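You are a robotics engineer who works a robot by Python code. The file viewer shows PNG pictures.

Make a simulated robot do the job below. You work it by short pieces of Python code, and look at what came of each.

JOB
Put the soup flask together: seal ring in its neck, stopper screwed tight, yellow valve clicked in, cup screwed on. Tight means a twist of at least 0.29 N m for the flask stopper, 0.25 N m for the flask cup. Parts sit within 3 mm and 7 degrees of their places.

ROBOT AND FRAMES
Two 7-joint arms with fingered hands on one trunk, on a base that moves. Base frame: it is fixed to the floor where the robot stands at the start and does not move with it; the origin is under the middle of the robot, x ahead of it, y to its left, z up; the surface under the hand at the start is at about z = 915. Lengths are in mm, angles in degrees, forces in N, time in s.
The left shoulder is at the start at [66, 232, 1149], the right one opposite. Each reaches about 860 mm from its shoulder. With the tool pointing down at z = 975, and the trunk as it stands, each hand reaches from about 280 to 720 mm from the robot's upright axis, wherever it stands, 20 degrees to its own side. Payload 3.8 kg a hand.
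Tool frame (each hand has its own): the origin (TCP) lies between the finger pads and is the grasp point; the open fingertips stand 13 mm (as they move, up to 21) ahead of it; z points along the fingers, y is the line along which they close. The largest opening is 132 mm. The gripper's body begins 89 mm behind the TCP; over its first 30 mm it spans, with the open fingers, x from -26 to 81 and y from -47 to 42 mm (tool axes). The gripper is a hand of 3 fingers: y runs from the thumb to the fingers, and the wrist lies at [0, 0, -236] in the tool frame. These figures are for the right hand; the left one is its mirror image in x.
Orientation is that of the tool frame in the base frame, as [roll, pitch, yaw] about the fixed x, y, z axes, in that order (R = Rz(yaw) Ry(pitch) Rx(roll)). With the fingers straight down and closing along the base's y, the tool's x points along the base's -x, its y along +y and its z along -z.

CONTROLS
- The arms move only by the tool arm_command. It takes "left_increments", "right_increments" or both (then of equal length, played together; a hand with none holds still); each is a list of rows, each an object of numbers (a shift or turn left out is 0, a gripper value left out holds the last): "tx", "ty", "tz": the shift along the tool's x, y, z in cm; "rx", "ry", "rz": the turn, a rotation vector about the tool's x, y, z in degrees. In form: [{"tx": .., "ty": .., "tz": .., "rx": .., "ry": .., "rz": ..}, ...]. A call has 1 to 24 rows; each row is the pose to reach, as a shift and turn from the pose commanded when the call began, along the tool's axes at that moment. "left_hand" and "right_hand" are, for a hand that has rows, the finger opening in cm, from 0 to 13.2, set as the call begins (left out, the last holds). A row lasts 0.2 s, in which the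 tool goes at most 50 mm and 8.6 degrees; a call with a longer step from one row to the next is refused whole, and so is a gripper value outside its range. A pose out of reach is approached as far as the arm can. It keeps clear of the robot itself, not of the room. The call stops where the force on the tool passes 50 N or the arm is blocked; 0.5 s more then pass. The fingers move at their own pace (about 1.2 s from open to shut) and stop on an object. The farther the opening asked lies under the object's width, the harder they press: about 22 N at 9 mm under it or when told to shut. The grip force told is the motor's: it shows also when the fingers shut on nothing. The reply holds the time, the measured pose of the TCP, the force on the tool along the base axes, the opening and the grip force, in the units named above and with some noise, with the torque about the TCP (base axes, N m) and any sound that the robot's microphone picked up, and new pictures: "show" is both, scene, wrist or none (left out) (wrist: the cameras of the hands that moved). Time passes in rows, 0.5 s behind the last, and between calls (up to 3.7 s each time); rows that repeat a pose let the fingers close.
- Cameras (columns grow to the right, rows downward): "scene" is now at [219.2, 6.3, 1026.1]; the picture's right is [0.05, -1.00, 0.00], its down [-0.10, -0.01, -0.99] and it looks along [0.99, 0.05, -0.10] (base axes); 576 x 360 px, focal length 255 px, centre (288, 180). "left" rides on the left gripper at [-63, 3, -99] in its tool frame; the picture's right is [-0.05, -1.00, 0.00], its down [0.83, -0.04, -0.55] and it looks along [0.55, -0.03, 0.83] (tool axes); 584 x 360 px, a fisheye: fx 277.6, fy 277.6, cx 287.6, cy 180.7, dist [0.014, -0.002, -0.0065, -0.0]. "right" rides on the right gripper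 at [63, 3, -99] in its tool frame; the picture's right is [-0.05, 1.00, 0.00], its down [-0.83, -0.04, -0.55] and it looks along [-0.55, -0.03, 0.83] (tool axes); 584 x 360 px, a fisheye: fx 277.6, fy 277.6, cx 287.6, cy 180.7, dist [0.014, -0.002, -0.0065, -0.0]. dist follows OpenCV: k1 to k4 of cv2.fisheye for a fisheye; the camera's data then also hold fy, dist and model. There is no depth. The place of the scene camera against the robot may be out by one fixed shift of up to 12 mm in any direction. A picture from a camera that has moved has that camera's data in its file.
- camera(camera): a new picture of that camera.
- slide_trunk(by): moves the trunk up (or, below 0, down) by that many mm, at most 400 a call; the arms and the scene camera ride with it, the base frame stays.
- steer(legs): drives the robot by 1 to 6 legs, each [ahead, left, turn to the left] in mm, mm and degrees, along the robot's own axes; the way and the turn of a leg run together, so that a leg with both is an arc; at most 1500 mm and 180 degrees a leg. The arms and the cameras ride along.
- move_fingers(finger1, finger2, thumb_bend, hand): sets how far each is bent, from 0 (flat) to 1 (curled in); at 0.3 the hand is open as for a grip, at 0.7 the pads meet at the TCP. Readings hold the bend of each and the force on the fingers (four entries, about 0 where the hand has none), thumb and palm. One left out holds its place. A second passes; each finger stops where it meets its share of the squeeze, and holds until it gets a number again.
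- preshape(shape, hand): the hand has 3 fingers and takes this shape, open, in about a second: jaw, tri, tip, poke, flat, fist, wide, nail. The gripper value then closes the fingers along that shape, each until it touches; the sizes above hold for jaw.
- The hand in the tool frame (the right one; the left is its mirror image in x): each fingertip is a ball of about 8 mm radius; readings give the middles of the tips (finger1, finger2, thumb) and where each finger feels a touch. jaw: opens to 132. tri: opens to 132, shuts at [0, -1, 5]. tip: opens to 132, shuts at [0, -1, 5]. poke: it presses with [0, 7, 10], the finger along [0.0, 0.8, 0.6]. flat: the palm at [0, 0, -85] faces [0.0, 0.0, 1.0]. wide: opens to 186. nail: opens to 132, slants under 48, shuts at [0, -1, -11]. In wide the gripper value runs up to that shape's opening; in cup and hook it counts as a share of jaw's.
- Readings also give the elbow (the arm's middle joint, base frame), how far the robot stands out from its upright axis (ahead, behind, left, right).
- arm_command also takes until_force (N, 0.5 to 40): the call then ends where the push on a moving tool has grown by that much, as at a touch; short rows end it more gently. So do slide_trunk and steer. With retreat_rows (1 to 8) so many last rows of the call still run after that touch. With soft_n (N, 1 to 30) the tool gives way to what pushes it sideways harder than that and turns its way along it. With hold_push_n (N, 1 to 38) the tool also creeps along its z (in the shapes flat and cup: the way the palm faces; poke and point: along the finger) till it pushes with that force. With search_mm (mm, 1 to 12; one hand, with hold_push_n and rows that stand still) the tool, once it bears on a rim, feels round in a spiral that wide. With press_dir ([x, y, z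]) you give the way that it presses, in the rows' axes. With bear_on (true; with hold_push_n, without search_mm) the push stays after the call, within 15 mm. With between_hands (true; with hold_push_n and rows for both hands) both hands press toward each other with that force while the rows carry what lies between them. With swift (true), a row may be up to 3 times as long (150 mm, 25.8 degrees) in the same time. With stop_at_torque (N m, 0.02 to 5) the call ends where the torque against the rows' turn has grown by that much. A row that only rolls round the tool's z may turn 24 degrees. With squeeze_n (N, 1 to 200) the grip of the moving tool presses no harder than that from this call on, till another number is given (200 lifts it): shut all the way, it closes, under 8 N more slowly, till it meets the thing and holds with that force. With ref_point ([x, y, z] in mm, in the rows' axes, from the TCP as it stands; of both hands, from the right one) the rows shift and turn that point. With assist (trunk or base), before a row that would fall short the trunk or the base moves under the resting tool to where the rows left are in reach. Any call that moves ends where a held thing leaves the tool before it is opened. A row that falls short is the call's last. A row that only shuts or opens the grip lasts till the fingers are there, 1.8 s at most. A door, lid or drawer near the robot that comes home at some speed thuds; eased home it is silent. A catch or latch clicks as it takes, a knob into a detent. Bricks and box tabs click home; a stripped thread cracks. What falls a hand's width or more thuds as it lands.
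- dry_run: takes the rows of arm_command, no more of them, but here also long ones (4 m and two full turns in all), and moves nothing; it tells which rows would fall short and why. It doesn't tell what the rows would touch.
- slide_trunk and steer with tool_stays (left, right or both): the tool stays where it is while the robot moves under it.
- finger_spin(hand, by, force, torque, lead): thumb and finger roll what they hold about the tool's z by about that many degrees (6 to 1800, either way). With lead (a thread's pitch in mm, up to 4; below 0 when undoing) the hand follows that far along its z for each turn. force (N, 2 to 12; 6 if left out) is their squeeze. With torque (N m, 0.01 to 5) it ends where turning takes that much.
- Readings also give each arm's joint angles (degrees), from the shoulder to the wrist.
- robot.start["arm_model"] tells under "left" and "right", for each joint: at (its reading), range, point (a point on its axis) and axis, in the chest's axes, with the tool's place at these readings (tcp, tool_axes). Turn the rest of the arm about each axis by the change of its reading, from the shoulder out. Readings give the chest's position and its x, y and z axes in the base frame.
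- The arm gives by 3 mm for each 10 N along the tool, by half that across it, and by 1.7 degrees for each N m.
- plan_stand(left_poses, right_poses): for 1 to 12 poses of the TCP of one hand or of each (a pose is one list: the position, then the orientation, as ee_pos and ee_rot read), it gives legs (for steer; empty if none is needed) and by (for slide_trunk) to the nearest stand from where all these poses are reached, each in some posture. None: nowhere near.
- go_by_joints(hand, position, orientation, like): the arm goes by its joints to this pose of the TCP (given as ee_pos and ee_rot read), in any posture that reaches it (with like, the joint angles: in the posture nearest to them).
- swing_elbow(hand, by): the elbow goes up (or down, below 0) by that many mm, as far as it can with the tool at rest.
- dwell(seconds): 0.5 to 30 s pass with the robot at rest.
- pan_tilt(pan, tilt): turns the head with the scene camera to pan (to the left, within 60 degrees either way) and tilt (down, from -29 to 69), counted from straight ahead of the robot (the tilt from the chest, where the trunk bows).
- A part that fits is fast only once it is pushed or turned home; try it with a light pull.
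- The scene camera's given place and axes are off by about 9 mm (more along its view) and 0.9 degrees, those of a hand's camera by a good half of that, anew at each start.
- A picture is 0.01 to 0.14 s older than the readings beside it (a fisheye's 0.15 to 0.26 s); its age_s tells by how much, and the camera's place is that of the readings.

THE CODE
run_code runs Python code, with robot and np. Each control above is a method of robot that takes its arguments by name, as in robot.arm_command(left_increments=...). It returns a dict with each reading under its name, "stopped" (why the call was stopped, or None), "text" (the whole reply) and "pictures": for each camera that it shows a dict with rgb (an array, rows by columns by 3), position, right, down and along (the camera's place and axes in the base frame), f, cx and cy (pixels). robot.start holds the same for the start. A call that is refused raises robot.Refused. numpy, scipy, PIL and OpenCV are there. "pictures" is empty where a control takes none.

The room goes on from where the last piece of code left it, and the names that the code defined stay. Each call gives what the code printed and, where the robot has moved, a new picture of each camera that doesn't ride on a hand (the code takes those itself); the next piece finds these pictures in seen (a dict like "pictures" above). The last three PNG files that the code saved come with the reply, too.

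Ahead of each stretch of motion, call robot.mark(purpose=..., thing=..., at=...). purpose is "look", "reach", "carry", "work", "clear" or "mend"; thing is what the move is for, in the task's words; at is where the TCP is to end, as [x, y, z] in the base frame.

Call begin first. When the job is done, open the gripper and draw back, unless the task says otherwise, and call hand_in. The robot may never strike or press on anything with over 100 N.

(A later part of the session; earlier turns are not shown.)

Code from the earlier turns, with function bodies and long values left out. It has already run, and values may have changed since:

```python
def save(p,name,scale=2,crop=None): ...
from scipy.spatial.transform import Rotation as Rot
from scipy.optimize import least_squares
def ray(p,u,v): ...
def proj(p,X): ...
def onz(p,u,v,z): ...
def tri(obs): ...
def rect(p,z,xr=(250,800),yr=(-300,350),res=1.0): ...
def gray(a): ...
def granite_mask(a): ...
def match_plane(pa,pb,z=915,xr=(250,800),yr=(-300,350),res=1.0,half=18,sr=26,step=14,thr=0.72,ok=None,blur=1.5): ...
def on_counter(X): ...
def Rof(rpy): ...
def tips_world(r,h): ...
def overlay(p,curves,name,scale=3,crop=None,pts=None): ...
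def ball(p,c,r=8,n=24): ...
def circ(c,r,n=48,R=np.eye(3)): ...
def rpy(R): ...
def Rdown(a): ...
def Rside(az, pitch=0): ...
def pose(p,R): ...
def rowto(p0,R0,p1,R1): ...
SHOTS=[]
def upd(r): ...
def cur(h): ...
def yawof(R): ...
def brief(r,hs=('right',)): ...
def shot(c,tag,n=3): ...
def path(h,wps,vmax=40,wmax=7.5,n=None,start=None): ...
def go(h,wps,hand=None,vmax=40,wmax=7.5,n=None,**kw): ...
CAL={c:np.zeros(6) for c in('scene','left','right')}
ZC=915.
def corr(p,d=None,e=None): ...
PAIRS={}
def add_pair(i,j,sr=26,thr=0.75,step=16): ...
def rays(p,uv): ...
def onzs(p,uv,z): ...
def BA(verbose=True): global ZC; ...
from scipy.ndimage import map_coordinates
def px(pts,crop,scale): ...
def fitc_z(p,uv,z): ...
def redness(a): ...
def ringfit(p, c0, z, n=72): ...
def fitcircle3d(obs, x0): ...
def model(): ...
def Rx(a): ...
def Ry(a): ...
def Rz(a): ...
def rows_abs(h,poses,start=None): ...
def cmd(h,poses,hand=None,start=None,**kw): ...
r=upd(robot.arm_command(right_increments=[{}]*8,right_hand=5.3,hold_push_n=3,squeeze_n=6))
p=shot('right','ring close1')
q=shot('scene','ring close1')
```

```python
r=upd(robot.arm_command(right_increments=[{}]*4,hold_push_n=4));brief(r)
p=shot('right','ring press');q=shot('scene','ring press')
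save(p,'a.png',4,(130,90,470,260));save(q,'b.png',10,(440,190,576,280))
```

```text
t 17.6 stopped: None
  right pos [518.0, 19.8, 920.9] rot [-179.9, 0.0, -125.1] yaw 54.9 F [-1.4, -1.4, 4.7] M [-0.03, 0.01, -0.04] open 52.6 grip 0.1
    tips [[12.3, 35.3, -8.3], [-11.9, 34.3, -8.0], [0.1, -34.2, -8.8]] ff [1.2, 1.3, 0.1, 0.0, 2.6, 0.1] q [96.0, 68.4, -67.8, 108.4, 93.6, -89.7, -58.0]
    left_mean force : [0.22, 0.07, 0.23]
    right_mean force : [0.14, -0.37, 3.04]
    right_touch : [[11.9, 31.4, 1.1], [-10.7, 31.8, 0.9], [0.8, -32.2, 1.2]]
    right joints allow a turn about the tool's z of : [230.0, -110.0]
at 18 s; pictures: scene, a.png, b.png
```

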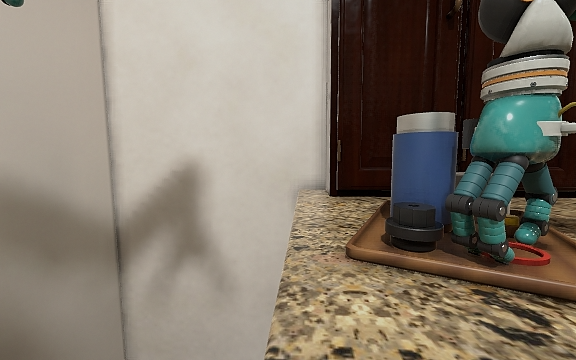

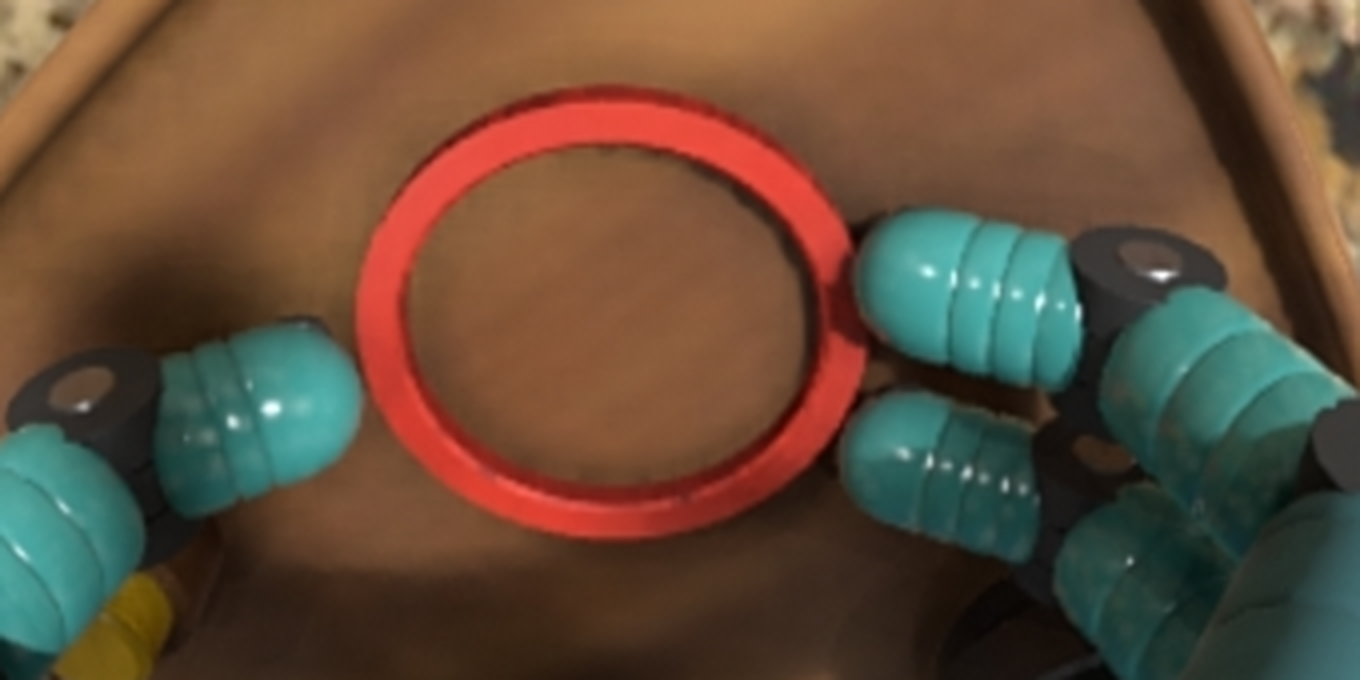

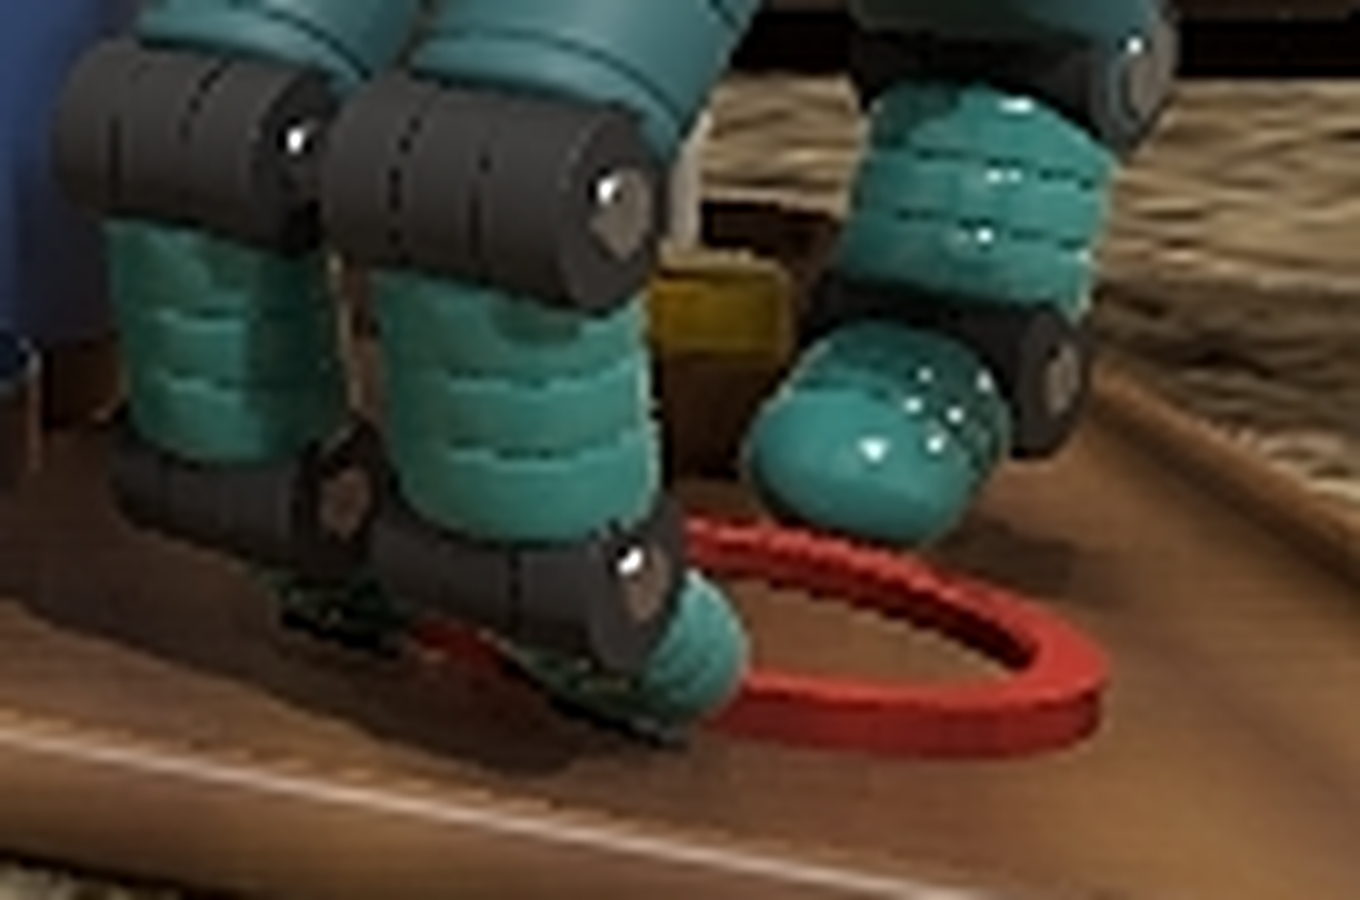

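```python
r=upd(robot.arm_command(right_increments=[{}]*6,right_hand=0,hold_push_n=4,squeeze_n=5));brief(r)
p=shot('right','ring shut');q=shot('scene','ring shut')
save(p,'a.png',4,(130,90,470,260));save(q,'b.png',10,(440,190,576,280))
```

```text
t 19.0 stopped: None
  right pos [517.2, 18.8, 919.4] rot [-180.0, 0.0, -125.1] yaw 54.9 F [1.4, -0.7, 4.3] M [-0.01, 0.0, -0.03] open 49.3 grip 4.9
    tips [[12.2, 31.9, -10.5], [-12.0, 30.7, -9.6], [0.0, -33.3, -10.0]] ff [2.6, 1.4, 0.0, 0.1, 4.9, 0.0] q [95.7, 68.4, -67.9, 108.4, 93.5, -89.5, -58.1]
    left_mean force : [0.21, -0.09, 0.08]
    right_mean force : [0.13, -0.06, 2.53]
    right_touch : [[9.7, 27.1, -6.4], [-7.9, 25.4, -4.1], [-1.4, -26.8, -5.8]]
    right joints allow a turn about the tool's z of : [230.0, -110.0]
at 19 s; pictures: scene, a.png, b.png
```

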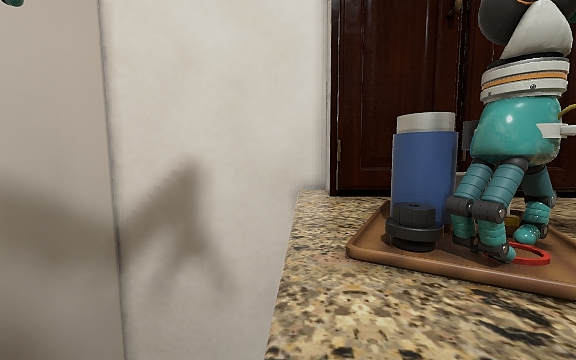

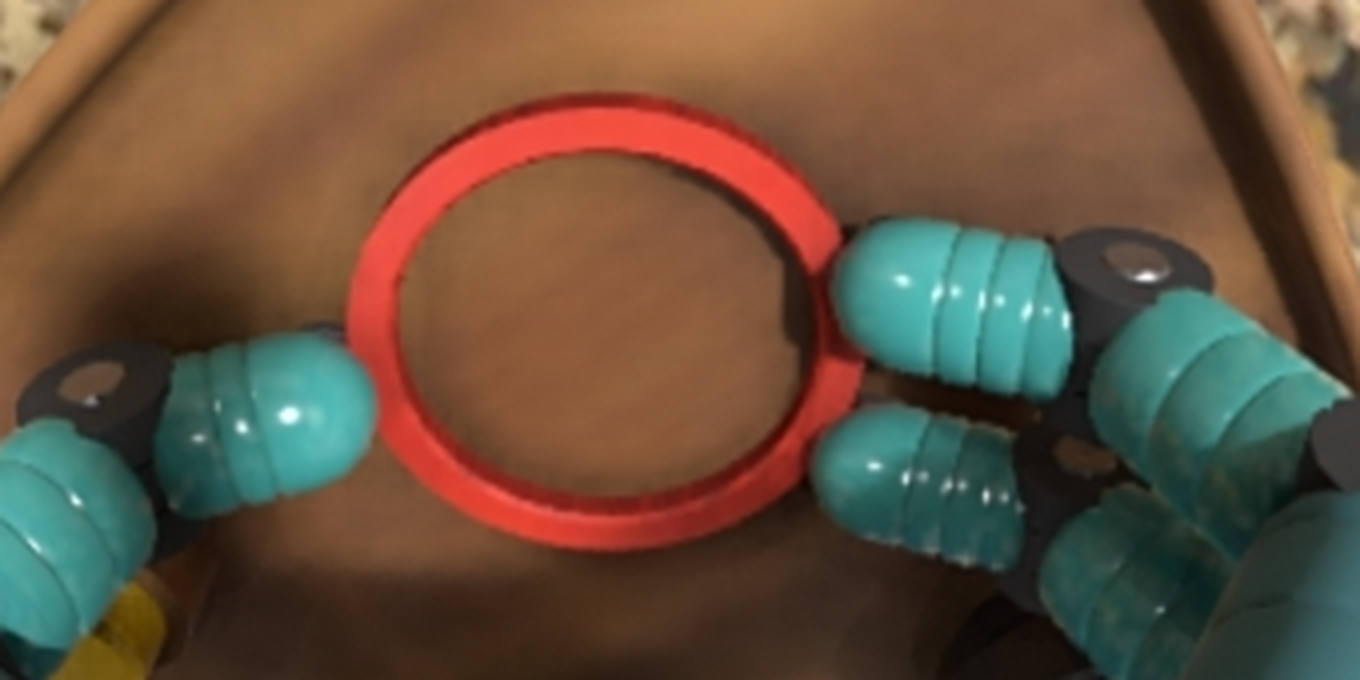

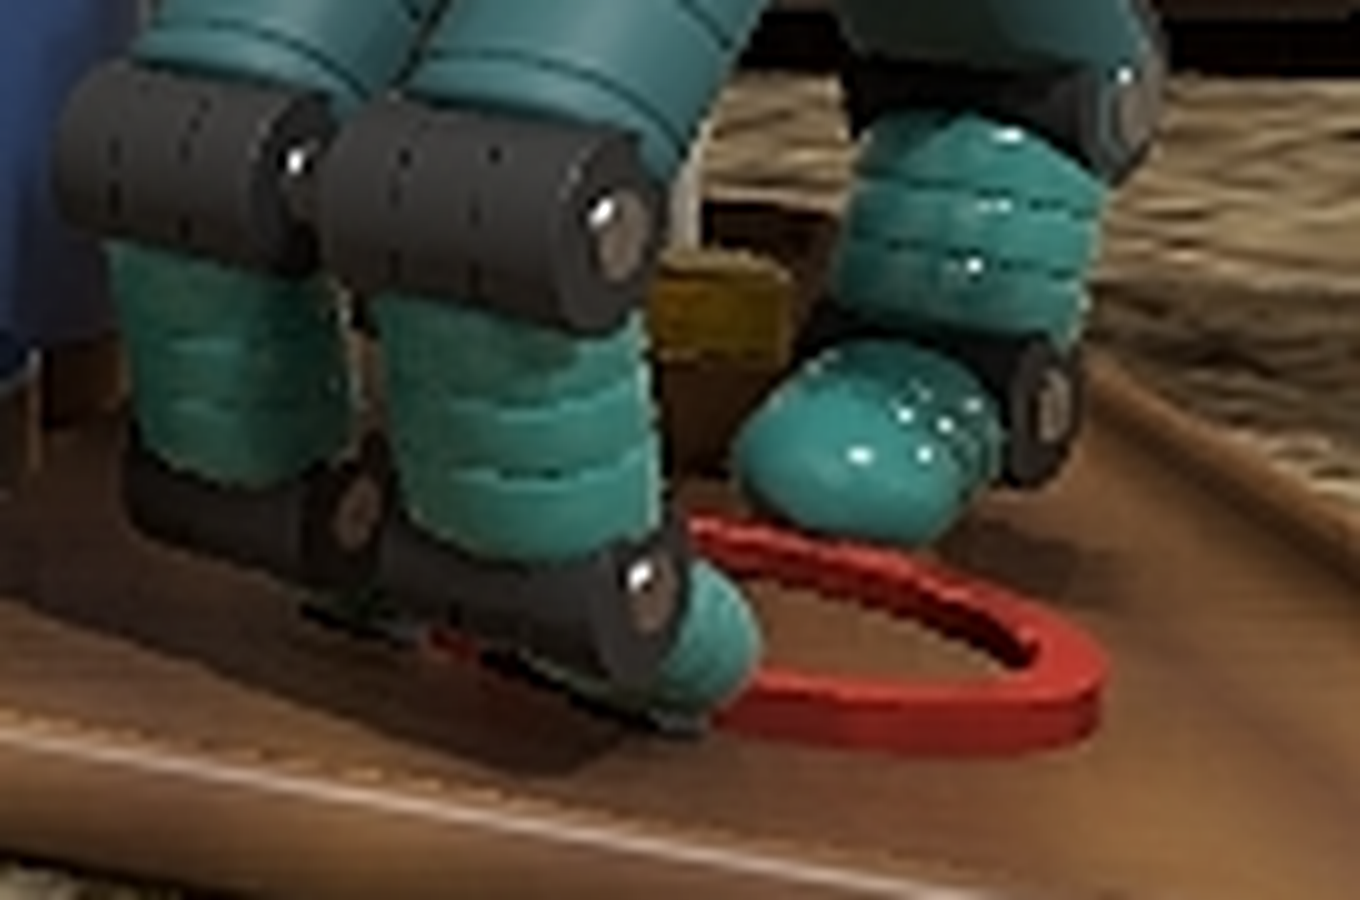

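```python
robot.mark(purpose='carry',thing='seal ring',at=[584,101,1070])
p0,R0=cur('right')
r=upd(robot.arm_command(right_increments=[dict(tz=-z) for z in(0.3,0.9,1.7,2.5)]));brief(r)
p=shot('right','ring lift');q=shot('scene','ring lift')
save(p,'a.png',4,(130,90,470,260));save(q,'b.png',10,(440,180,576,270))
```

```text
t 20.3 stopped: None
  right pos [516.9, 20.6, 942.4] rot [-180.0, -0.1, -125.1] yaw 54.9 F [0.2, 0.0, 0.8] M [-0.01, -0.01, -0.01] open 48.3 grip 5.4
    tips [[12.2, 31.9, -10.5], [-12.0, 30.7, -9.6], [0.0, -32.3, -11.3]] ff [2.2, 1.6, 0.0, 0.1, 3.8, 0.1] q [97.7, 68.7, -66.5, 107.8, 95.6, -91.9, -58.3]
    right_touch : [[7.0, 28.5, -2.0], [-6.8, 26.3, -3.4], [-1.0, -27.4, -2.4]]
    right joints allow a turn about the tool's z of : [230.0, -110.0]
at 20 s; pictures: scene, a.png, b.png
```

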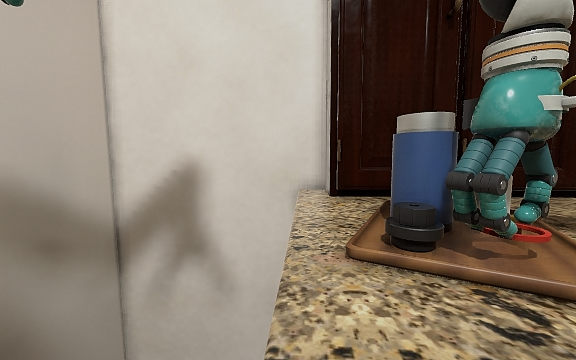

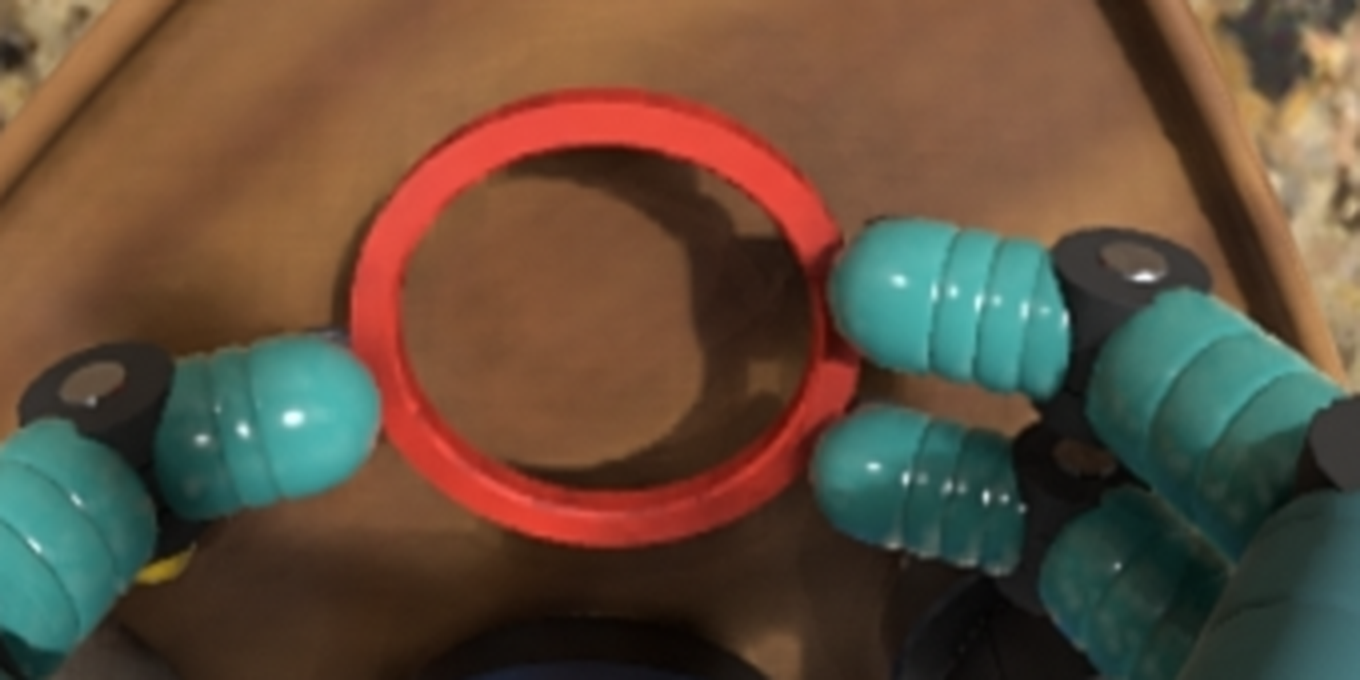

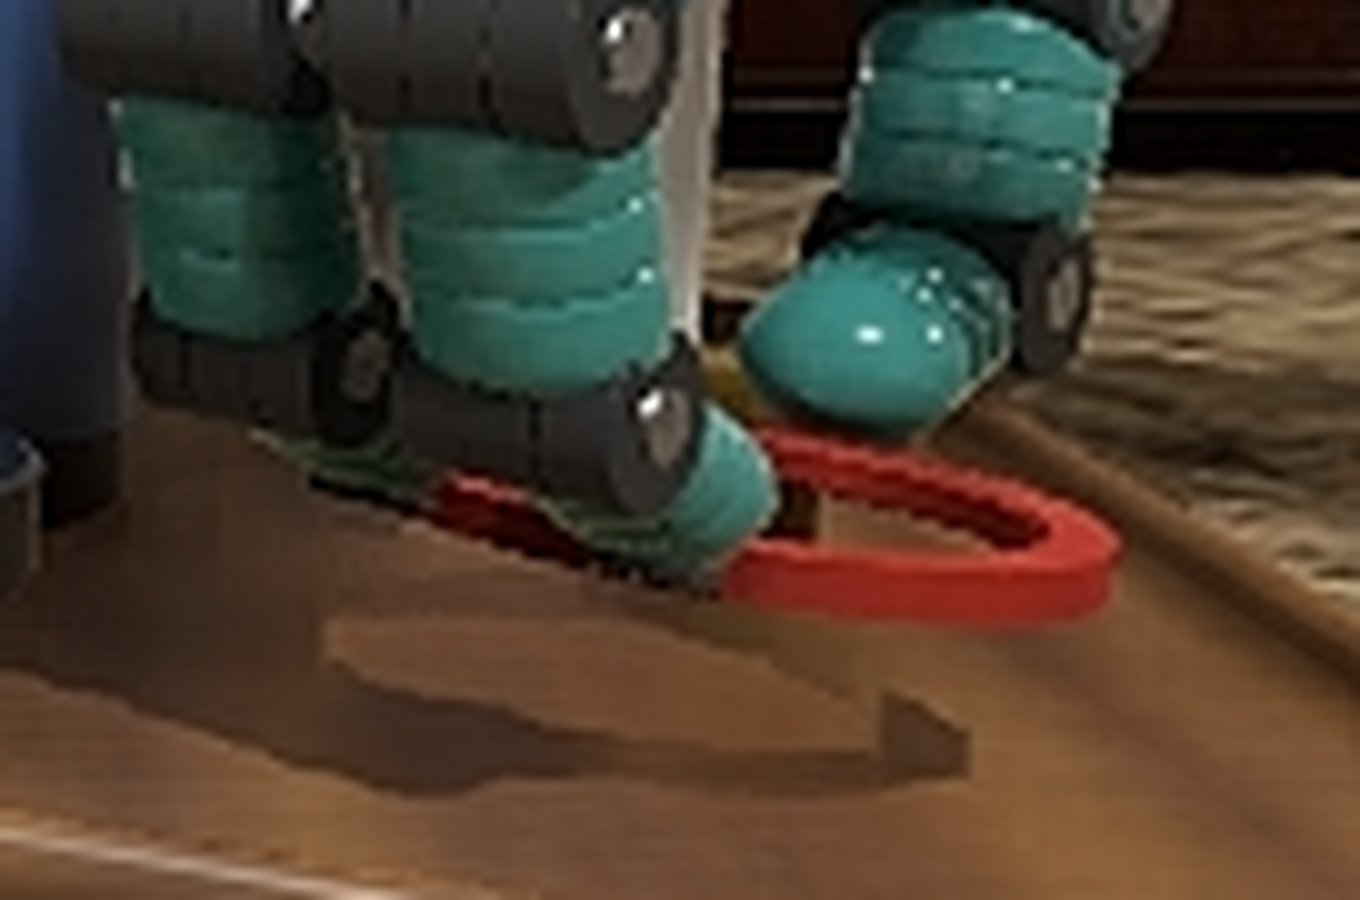

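```python
go('right',[((520,23,1040),Rdown(42)),((542,52,1088),Rdown(24)),((584.5,101,1084),Rdown(0))],vmax=25,wmax=6)
p=shot('right','ring over');q=shot('scene','ring over')
save(p,'a.png',5,(160,90,440,260));save(q,'b.png',10,(360,70,500,150))
```

```text
t 23.6 stopped: None
  right pos [584.8, 99.0, 1085.8] rot [179.9, 0.1, -180.0] yaw 0.0 F [0.0, 0.0, 0.1] M [-0.02, 0.02, 0.01] open 48.3 grip 5.2
    tips [[12.2, 31.9, -10.5], [-12.0, 30.7, -9.6], [0.0, -32.3, -11.3]] ff [2.3, 1.7, 0.0, 0.1, 3.8, 0.0] q [119.1, 52.8, -71.4, 71.2, 102.5, -104.2, -18.0]
    right_touch : [[6.4, 27.7, -2.1], [-7.1, 27.5, -3.0], [-1.4, -28.6, -3.1]]
    right joints allow a turn about the tool's z of : [190.0, -150.0]
at 24 s; pictures: scene, a.png, b.png
```

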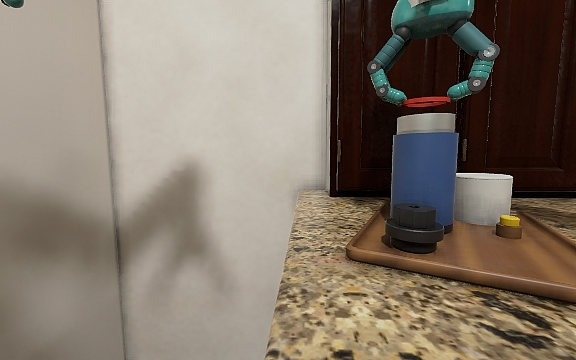

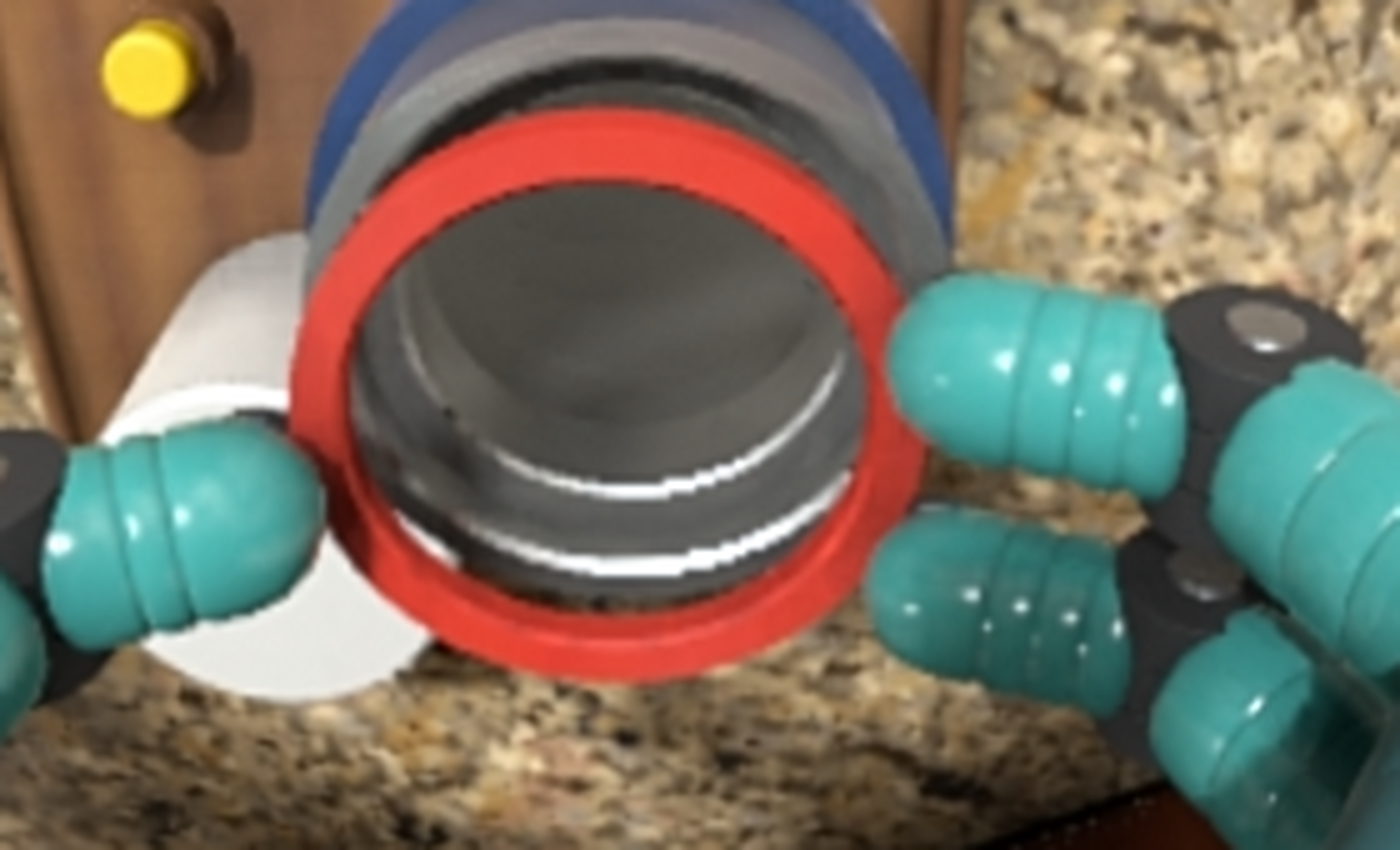

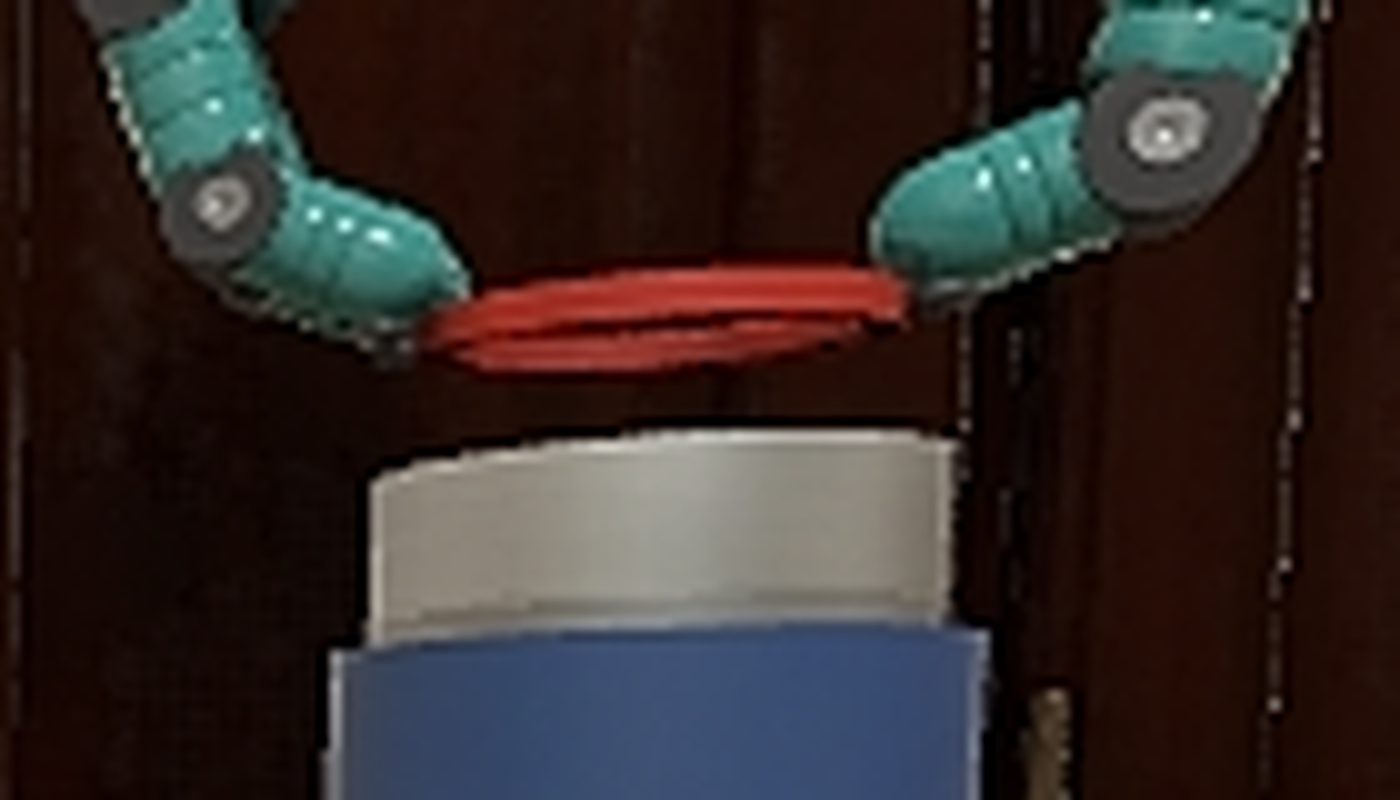

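```python
print([(i,p['cam'],p['tag']) for i,p in enumerate(SHOTS)][8:])
import inspect
def BA(verbose=True):
    global ZC
    ids=sorted({i for k in PAIRS for i in k});cams=['scene','left','right']
    def unpack(x): return {c:x[6*k:6*k+6] for k,c in enumerate(cams)},x[18],{i:x[19+6*k:25+6*k] for k,i in enumerate(ids)}
    def res(x,split=False):
        C,z,E=unpack(x);Q={i:corr(SHOTS[i],C[SHOTS[i]['cam']],E[i]) for i in ids};o=[];d={}
        for (i,j),(a,b) in PAIRS.items():
            st=max(1,len(a)//80);a=a[::st];b=b[::st]
            r1=proj(Q[j],onzs(Q[i],a,z))-b; r2=proj(Q[i],onzs(Q[j],b,z))-a
            n1=np.sum(r1**2,1);n2=np.sum(r2**2,1)
            rr=r1*np.sqrt(n2/(n1+n2+1e-12))[:,None]
            d[i,j]=np.linalg.norm(rr,axis=1)
            w=1/0.25/np.sqrt(max(1,len(a)/25)); n=d[i,j]/0.4
            o.append((rr*w*np.sqrt(np.log1p(n*n+1e-12)/(n*n+1e-12))[:,None]).ravel())
        if split:return d
        for c in cams:o.append(C[c]/(np.array([8,8,10,1,1,1]) if c=='scene' else np.array([5,5,5,.7,.7,.7])))
        o.append([(z-914)/1.5])
        for i in ids:o.append(E[i]/np.array([.7,.7,.7,.1,.1,.1]))
        return np.concatenate(o)
    x0=np.r_[CAL['scene'],CAL['left'],CAL['right'],ZC,np.concatenate([SHOTS[i].get('e',np.zeros(6)) for i in ids])]
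    so=least_squares(res,x0,max_nfev=25)
    C,ZC,E=unpack(so.x);CAL.update(C)
    for i in ids:SHOTS[i]['e']=E[i]
    sd=np.sqrt(np.diag(np.linalg.inv(so.jac.T@so.jac)))
    if verbose:
        for k,c in enumerate(cams):print(c,C[c],'+-',sd[6*k:6*k+6])
        print('z',ZC,sd[18])
        for i in ids:print(i,SHOTS[i]['cam'],SHOTS[i]['tag'],E[i])
n=len(SHOTS);ir,isc=n-2,n-1
print([add_pair(*k,sr=8,thr=0.7) for k in[(ir,5),(ir,3),(ir,1),(ir,7),(isc,5),(isc,ir),(isc,3),(12,5),(12,3),(22,5),(22,3)]]);BA()
p=corr(SHOTS[ir]);q=corr(SHOTS[isc])
cr=(160,90)
rin=px([(385,183),(440,122),(520,78),(610,56),(700,68),(780,108),(840,160),(470,540),(550,568),(630,577),(700,568),(780,535)],cr,5)
sho=px([(306,225),(312,140),(345,65),(385,5),(870,20),(920,100),(948,190)],cr,5)
for z in(1066,1068,1070): print('rim in',z,fitc_z(p,rin,z),'shoulder',fitc_z(p,sho,z-22))
O,I=ringfit(p,(585,100),1088);print(len(O))
for z in(1086,1088,1090):print('ring',z,fitc_z(p,O,z),fitc_z(p,I,z))
```

```text
[(8, 'right', 'ring pre'), (9, 'scene', 'ring pre'), (10, 'right', 'ring down'), (11, 'scene', 'ring down'), (12, 'right', 'ring nail'), (13, 'scene', 'ring nail'), (14, 'right', 'ring down2'), (15, 'scene', 'ring down2'), (16, 'right', 'ring close1'), (17, 'scene', 'ring close1'), (18, 'right', 'ring press'), (19, 'scene', 'ring press'), (20, 'right', 'ring shut'), (21, 'scene', 'ring shut'), (22, 'right', 'ring lift'), (23, 'scene', 'ring lift'), (24, 'right', 'ring over'), (25, 'scene', 'ring over')]
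[229, 231, 61, 51, 47, 43, 75, 53, 98, 51, 91]
scene [ 3.1   9.6   0.82 -0.09 -0.11  0.3 ] +- [0.73 1.4  0.73 0.05 0.13 0.05]
left [ 3.24  2.81 -4.42 -0.14 -0.01  0.78] +- [1.08 1.27 1.62 0.11 0.11 0.13]
right [ 4.05  1.34 -7.42  0.68 -0.51 -0.2 ] +- [0.63 0.99 1.21 0.05 0.08 0.11]
z 913.3440893233461 1.3633903469215876
0 scene start [ 0.42 -0.36  0.12 -0.01 -0.    0.01]
1 left start [-0.59 -0.85  0.09 -0.04  0.03  0.01]
2 right start [-0.17  0.77 -0.09  0.08  0.01 -0.05]
3 right up [ 0.48  0.58 -0.16  0.04 -0.09 -0.2 ]
4 scene up [ 0.44 -0.3   0.06 -0.01 -0.    0.01]
5 right turned [ 0.39  1.72 -0.27 -0.02 -0.06 -0.04]
6 scene turned [-0.25  0.1  -0.15  0.   -0.   -0.  ]
7 left turned [ 0.21  0.97  0.01  0.04 -0.01 -0.02]
8 right ring pre [-0.65 -1.06  1.77  0.01 -0.   -0.05]
9 scene ring pre [-0.65  0.04  0.08 -0.01  0.02 -0.01]
12 right ring nail [ 1.09 -0.51  0.01 -0.03 -0.01 -0.1 ]
22 right ring lift [ 0.19  0.28 -1.52 -0.01 -0.   -0.09]
24 right ring over [-0.76 -1.44  0.39 -0.07  0.12  0.52]
25 scene ring over [-0.16  0.06 -0.18  0.02 -0.01 -0.  ]
rim in 1066 (array([587.21,  99.23]), np.float64(30.326199603547522), np.float64(0.4000087492530138)) shoulder (array([584.27,  99.23]), np.float64(37.805035586276325), np.float64(0.2532237433117644))
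rim in 1068 (array([586.13,  99.32]), np.float64(29.846780640374007), np.float64(0.3936851154863252)) shoulder (array([583.39,  99.31]), np.float64(37.2959190522059), np.float64(0.24981360515056014))
rim in 1070 (array([585.05,  99.42]), np.float64(29.367361677205082), np.float64(0.3873614817196576)) shoulder (array([582.5 ,  99.39]), np.float64(36.7868025181403), np.float64(0.24640346698929283))
30
ring 1086 (array([584.96,  98.06]), np.float64(29.91865170855918), np.float64(0.7075448790290547)) (array([584.05,  98.37]), np.float64(23.25196235240991), np.float64(0.20579374390381996))
ring 1088 (array([583.71,  98.19]), np.float64(29.356864015471707), np.float64(0.6942591865719411)) (array([582.82,  98.5 ]), np.float64(22.81535623737243), np.float64(0.2019295192133595))
ring 1090 (array([582.47,  98.33]), np.float64(28.795076322394404), np.float64(0.6809734941147743)) (array([581.59,  98.62]), np.float64(22.378750122328455), np.float64(0.19806529452289914))
at 24 s; pictures: none, as the robot has not moved
```

```python
def edge_snap(p,X,feat=None,w=2.5,sign=0,minstr=6,sig=0.5):
    """X: ordered 3D points on a model edge; returns snapped uv, normals, ok"""
    uv=proj(p,X);t=np.gradient(uv,axis=0);t/=np.linalg.norm(t,axis=1)[:,None];nrm=np.c_[t[:,1],-t[:,0]]
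    img=p['rgb'].astype(float) if feat is None else feat(p['rgb'].astype(float))[...,None]
    ss=np.arange(-w-1,w+1.01,0.1);out=[];ok=[]
    from scipy.ndimage import gaussian_filter1d
    for a,n,tt in zip(uv,nrm,t):
        prof=0
        for o in(-1,0,1):
            Q=a+np.outer(ss,n)+o*tt;prof=prof+np.array([map_coordinates(img[...,c],[Q[:,1],Q[:,0]],order=1,mode='nearest') for c in range(img.shape[2])])/3
        g=gaussian_filter1d(prof,sig/0.1,axis=1,order=1,mode='nearest')/0.1
        m=np.linalg.norm(g,axis=0) if sign==0 else sign*g[0]
        m[np.abs(ss)>w]=0;k=m.argmax();out.append(a+ss[k]*n);ok.append(m[k]>minstr and abs(ss[k])<w-0.15)
    return np.array(out),nrm,np.array(ok)
def arc(c,r,a0,a1,n=24,R=np.eye(3),dz=0):
    t=np.radians(np.linspace(a0,a1,n));return np.array(c)+np.c_[r*np.cos(t),r*np.sin(t),0*t+dz]@R.T
def sil(p,c,r,z0,z1,side,n=12):
    d=np.array(c[:2])-p['position'][:2];D=np.linalg.norm(d);a=np.arctan2(d[1],d[0])+side*(np.pi/2+np.arcsin(r/D))
    return np.c_[np.full(n,c[0]+r*np.cos(a)),np.full(n,c[1]+r*np.sin(a)),np.linspace(z0,z1,n)]
def edgefit(edges,x0,prior,its=(3.5,2,1.5),verbose=True):
    """edges(x)-> list of (p,X,feat)"""
    x=np.array(x0,float);x00=x.copy()
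    for w in its:
        S=[edge_snap(p,X,f,w) for p,X,f in edges(x)]
        def res(x):
            o=[(np.sum((proj(p,X)-u)*n,1)/0.35)[k] for (p,X,f),(u,n,k) in zip(edges(x),S)]
            o=np.concatenate(o);o=np.sign(o)*np.sqrt(np.log1p(o*o))
            return np.r_[o,(x-x00)/prior]
        so=least_squares(res,x,diff_step=None,x_scale=1.0);x=so.x
    if verbose:
        print('x',x,'+-',np.sqrt(np.diag(np.linalg.inv(so.jac.T@so.jac))))
        print([(int(k.sum()),round(float(np.median(np.sum((proj(p,X)-u)*n,1)[k])),2)) if k.any() else None for (p,X,f),(u,n,k) in zip(edges(x),S)])
    return x
red=lambda a:a[...,0]-1.2*a[...,1]
blue=lambda a:a[...,2]-a[...,0]
lum=lambda a:a.mean(2)
def ring_edges(p,q=None,yaw=0):
    def f(x):
        R=Rx(x[3])@Ry(x[4]);c=x[:3];ro,ri,h=x[5:8];y=yaw
        E=[(p,arc(c,ro,y+135,y+250,R=R,dz=-h),red),(p,arc(c,ro,y-65,y+45,R=R),red),(p,arc(c,ri,y+110,y+250,R=R),red),(p,arc(c,ri,y-55,y+55,R=R,dz=-h),red)]
        if q is not None:E+=[(q,arc(c,ro,135,240,R=R),red),(q,arc(c,ro,-55,55,R=R,dz=-h),red)]
        return E
    return f
p20=corr(SHOTS[18]);xr0=edgefit(ring_edges(p20,None,55),[517,20,924.3,0,0,28.5,23,4.3],np.array([3,3,1,.3,.3,1,1,1]))
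p8=corr(SHOTS[8]);xr1=edgefit(ring_edges(p8,None,55),[517,19,924.3,0,0,28.5,23,4.3],np.array([3,3,.5,.3,.3,1,1,1]))
xr=edgefit(ring_edges(p,q),[583.3,98.4,1088.5,0,0,*xr1[5:]],np.array([3,3,3,5,5,.1,.1,.2]))
def neck_edges(x):
    c=x[:3];rn,rin,rb,hn=x[3:7]
    return [(p,arc(c,rb,115,250,dz=-hn),blue),(p,arc(c,rin,135,235),lum),(p,arc(c,rn,-25,25),lum),(q,arc(c,rn,115,245),lum),(q,sil(q,c,rn,c[2]-17,c[2]-4,1),lum),(q,sil(q,c,rn,c[2]-17,c[2]-4,-1),lum),
      (q,sil(q,c,rb,990,c[2]-26,1),blue),(q,sil(q,c,rb,995,c[2]-26,-1),blue),(q,arc(c,rb,130,230,dz=-hn),blue)]
xn=edgefit(neck_edges,[585,99.3,1068,33.8,30,38,23],np.array([3,3,3,1,1,1,2]))
EE=ring_edges(p,q)(xr)+neck_edges(xn)
overlay(p,[X for pp,X,f in EE if pp is p]+[circ(xn[:3],xn[3]),circ(xn[:3],xn[4])],'a.png',5,(170,60,420,250));overlay(q,[X for pp,X,f in EE if pp is q],'b.png',10,(360,70,500,150));
```

```text
x [516.57  18.95 924.31   0.2   -0.3   28.22  23.63   4.67] +- [0.39 0.44 0.92 0.21 0.2  0.26 0.22 0.18]
[(24, -0.09), (24, 0.09), (24, 0.09), (21, -0.02)]
x [518.54  17.2  924.32  -0.01   0.08  28.41  23.69   3.97] +- [0.16 0.18 0.49 0.24 0.23 0.11 0.11 0.26]
[(24, 0.0), (24, 0.0), (24, 0.01), (24, 0.0)]
x [ 583.71   98.38 1088.76    0.87   -2.08   28.53   23.58    4.37] +- [0.05 0.04 0.09 0.18 0.16 0.05 0.04 0.11]
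[(24, -0.01), (24, 0.1), (24, -0.0), (24, -0.1), (24, -0.0), (22, 0.05)]
x [ 585.33   99.59 1067.96   33.84   29.56   38.     23.27] +- [0.09 0.06 0.09 0.08 0.09 0.08 0.13]
[(16, 0.13), (24, 0.01), (22, 0.0), (24, 0.04), (12, 0.15), (12, 0.05), (10, 1.22), (12, -0.01), (24, -0.0)]
at 24 s; pictures: a.png, b.png
```

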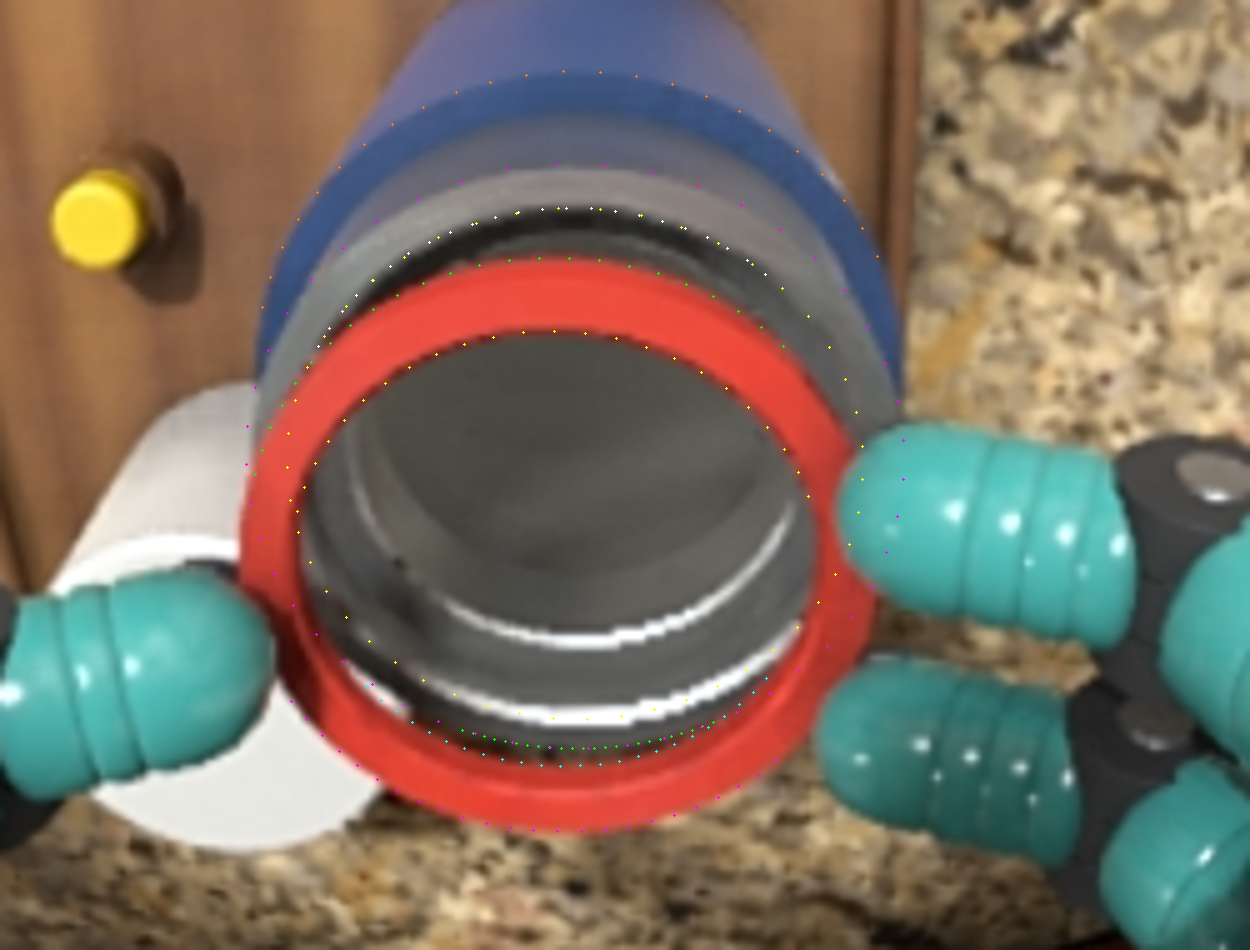

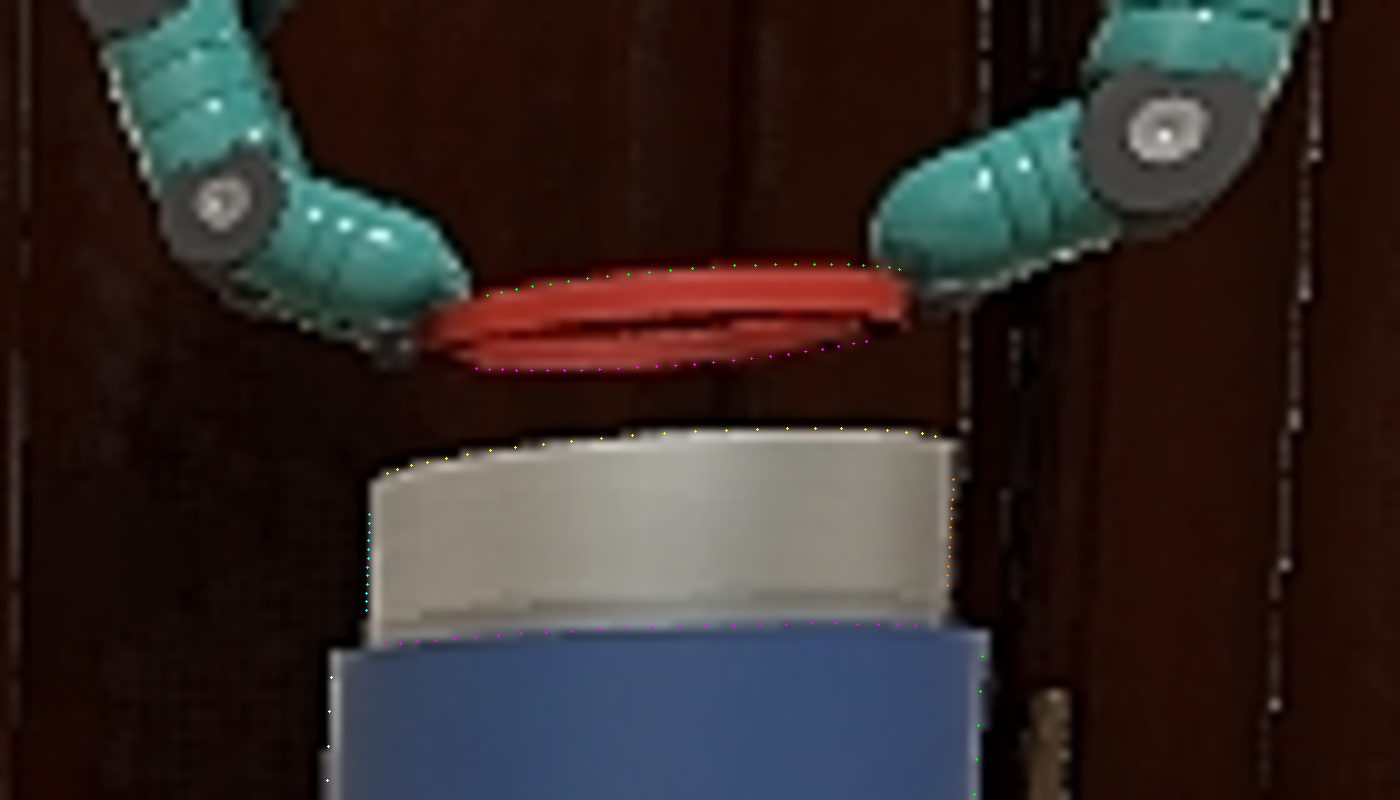

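```python
def drows(h,ds,dRs=None):
    p0,R0=cur(h);rows=[]
    for k,d in enumerate(ds):
        dR=np.eye(3) if dRs is None else dRs[k]
        rows.append(rowto(p0,R0,p0+np.array(d,float),dR@R0))
    return rows
def nudge(h,d,rv=(0,0,0),fr=(0.35,0.7,0.92,1),hand=None,**kw):
    rows=drows(h,[np.array(d,float)*f for f in fr],[Rot.from_rotvec(np.array(rv,float)*f,degrees=True).as_matrix() for f in fr])
    a={h+'_increments':rows}
    if hand is not None:a[h+'_hand']=hand
    r=upd(robot.arm_command(**a,**kw));brief(r,(h,));return r
nudge('right',(1.5,1.25,-13.5),(-0.8,2.0,0))
shot('right','ring over2');shot('scene','ring over2')
def rel(i,refs=(24,5,3)):
    # refine the pose of shot i alone against the counter texture
    sh=SHOTS[i];sh['e']=np.zeros(6);A=[];B=[]
    for j in refs:
        m=match_plane(corr(SHOTS[j]),corr(sh),z=ZC,ok=on_counter,thr=0.7,sr=7,step=18,half=15,xr=(250,850),yr=(-330,380))
        A+=[k[2] for k in m];B+=[k[1] for k in m]
    if len(A)<8: print('few matches',len(A));return corr(sh)
    A=np.array(A);B=np.array(B)
    def res(e):
        o=((proj(corr(sh,None,e),A)-B)/0.25/np.sqrt(max(1,len(A)/60))).ravel();return np.r_[o,e/np.array([1,1,1,.2,.2,.25])]
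    so=least_squares(res,np.zeros(6),loss='soft_l1');sh['e']=so.x;print(sh['cam'],'n',len(A),'e',so.x);return corr(sh)
p=rel(len(SHOTS)-2);q=rel(len(SHOTS)-1,(25,5,3))
xr=edgefit(ring_edges(p,q),[585.3,99.6,1075.3,0,0,*xr[5:]],np.array([3,3,3,5,5,.05,.05,.1]))
def neck_edges2(x):
    c=x[:3];rn,rin,rb,hn=x[3:7]
    return [(p,arc(c,rb,115,250,dz=-hn),blue),(p,arc(c,rn,160,200),lum),(q,arc(c,rn,115,245),lum),(q,sil(q,c,rn,c[2]-17,c[2]-4,1),lum),(q,sil(q,c,rn,c[2]-17,c[2]-4,-1),lum),(q,sil(q,c,rb,995,c[2]-26,-1),blue),(q,arc(c,rb,130,230,dz=-hn),blue)]
xn2=edgefit(neck_edges2,xn,np.array([2,2,2,.05,.05,.05,.05]),its=(2,1.5))
EE=ring_edges(p,q)(xr)+neck_edges2(xn2)
overlay(p,[X for pp,X,f in EE if pp is p]+[circ(xn2[:3],xn[3]),circ(xn2[:3],xn[4])],'a.png',5,(170,60,420,250));overlay(q,[X for pp,X,f in EE if pp is q],'b.png',10,(360,70,500,150));
```

```text
t 24.7 stopped: None
  right pos [587.2, 100.6, 1072.1] rot [-179.2, -1.5, -179.8] yaw 0.2 F [-0.2, -1.5, 0.4] M [-0.01, 0.03, -0.02] open 48.3 grip 4.8
    tips [[12.2, 31.9, -10.5], [-12.0, 30.7, -9.6], [0.0, -32.3, -11.3]] ff [2.4, 1.7, 0.0, 0.0, 3.8, 0.1] q [117.9, 51.4, -71.7, 68.9, 102.6, -104.5, -19.2]
    right_touch : [[7.1, 27.6, -2.4], [-7.0, 26.5, -3.4], [-1.0, -27.8, -2.9]]
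    right joints allow a turn about the tool's z of : [190.0, -150.0]
right n 605 e [ 0.17  1.12 -0.3  -0.13 -0.02 -0.  ]
scene n 285 e [-0.51  0.18  0.02 -0.    0.01 -0.03]
x [ 586.49  102.22 1075.64   -0.01   -0.52   28.53   23.59    4.42] +- [0.06 0.04 0.09 0.18 0.15 0.04 0.04 0.08]
[(24, -0.04), (24, 0.1), (24, 0.09), (24, -0.05), (24, 0.05), None]
x [ 585.53   99.42 1068.07   33.79   29.56   38.05   23.27] +- [0.06 0.06 0.07 0.04 0.05 0.04 0.05]
[(16, 0.34), (24, -0.12), (24, 0.01), (12, 0.1), (12, 0.15), (12, -0.09), (24, 0.0)]
at 25 s; pictures: scene, a.png, b.png
```

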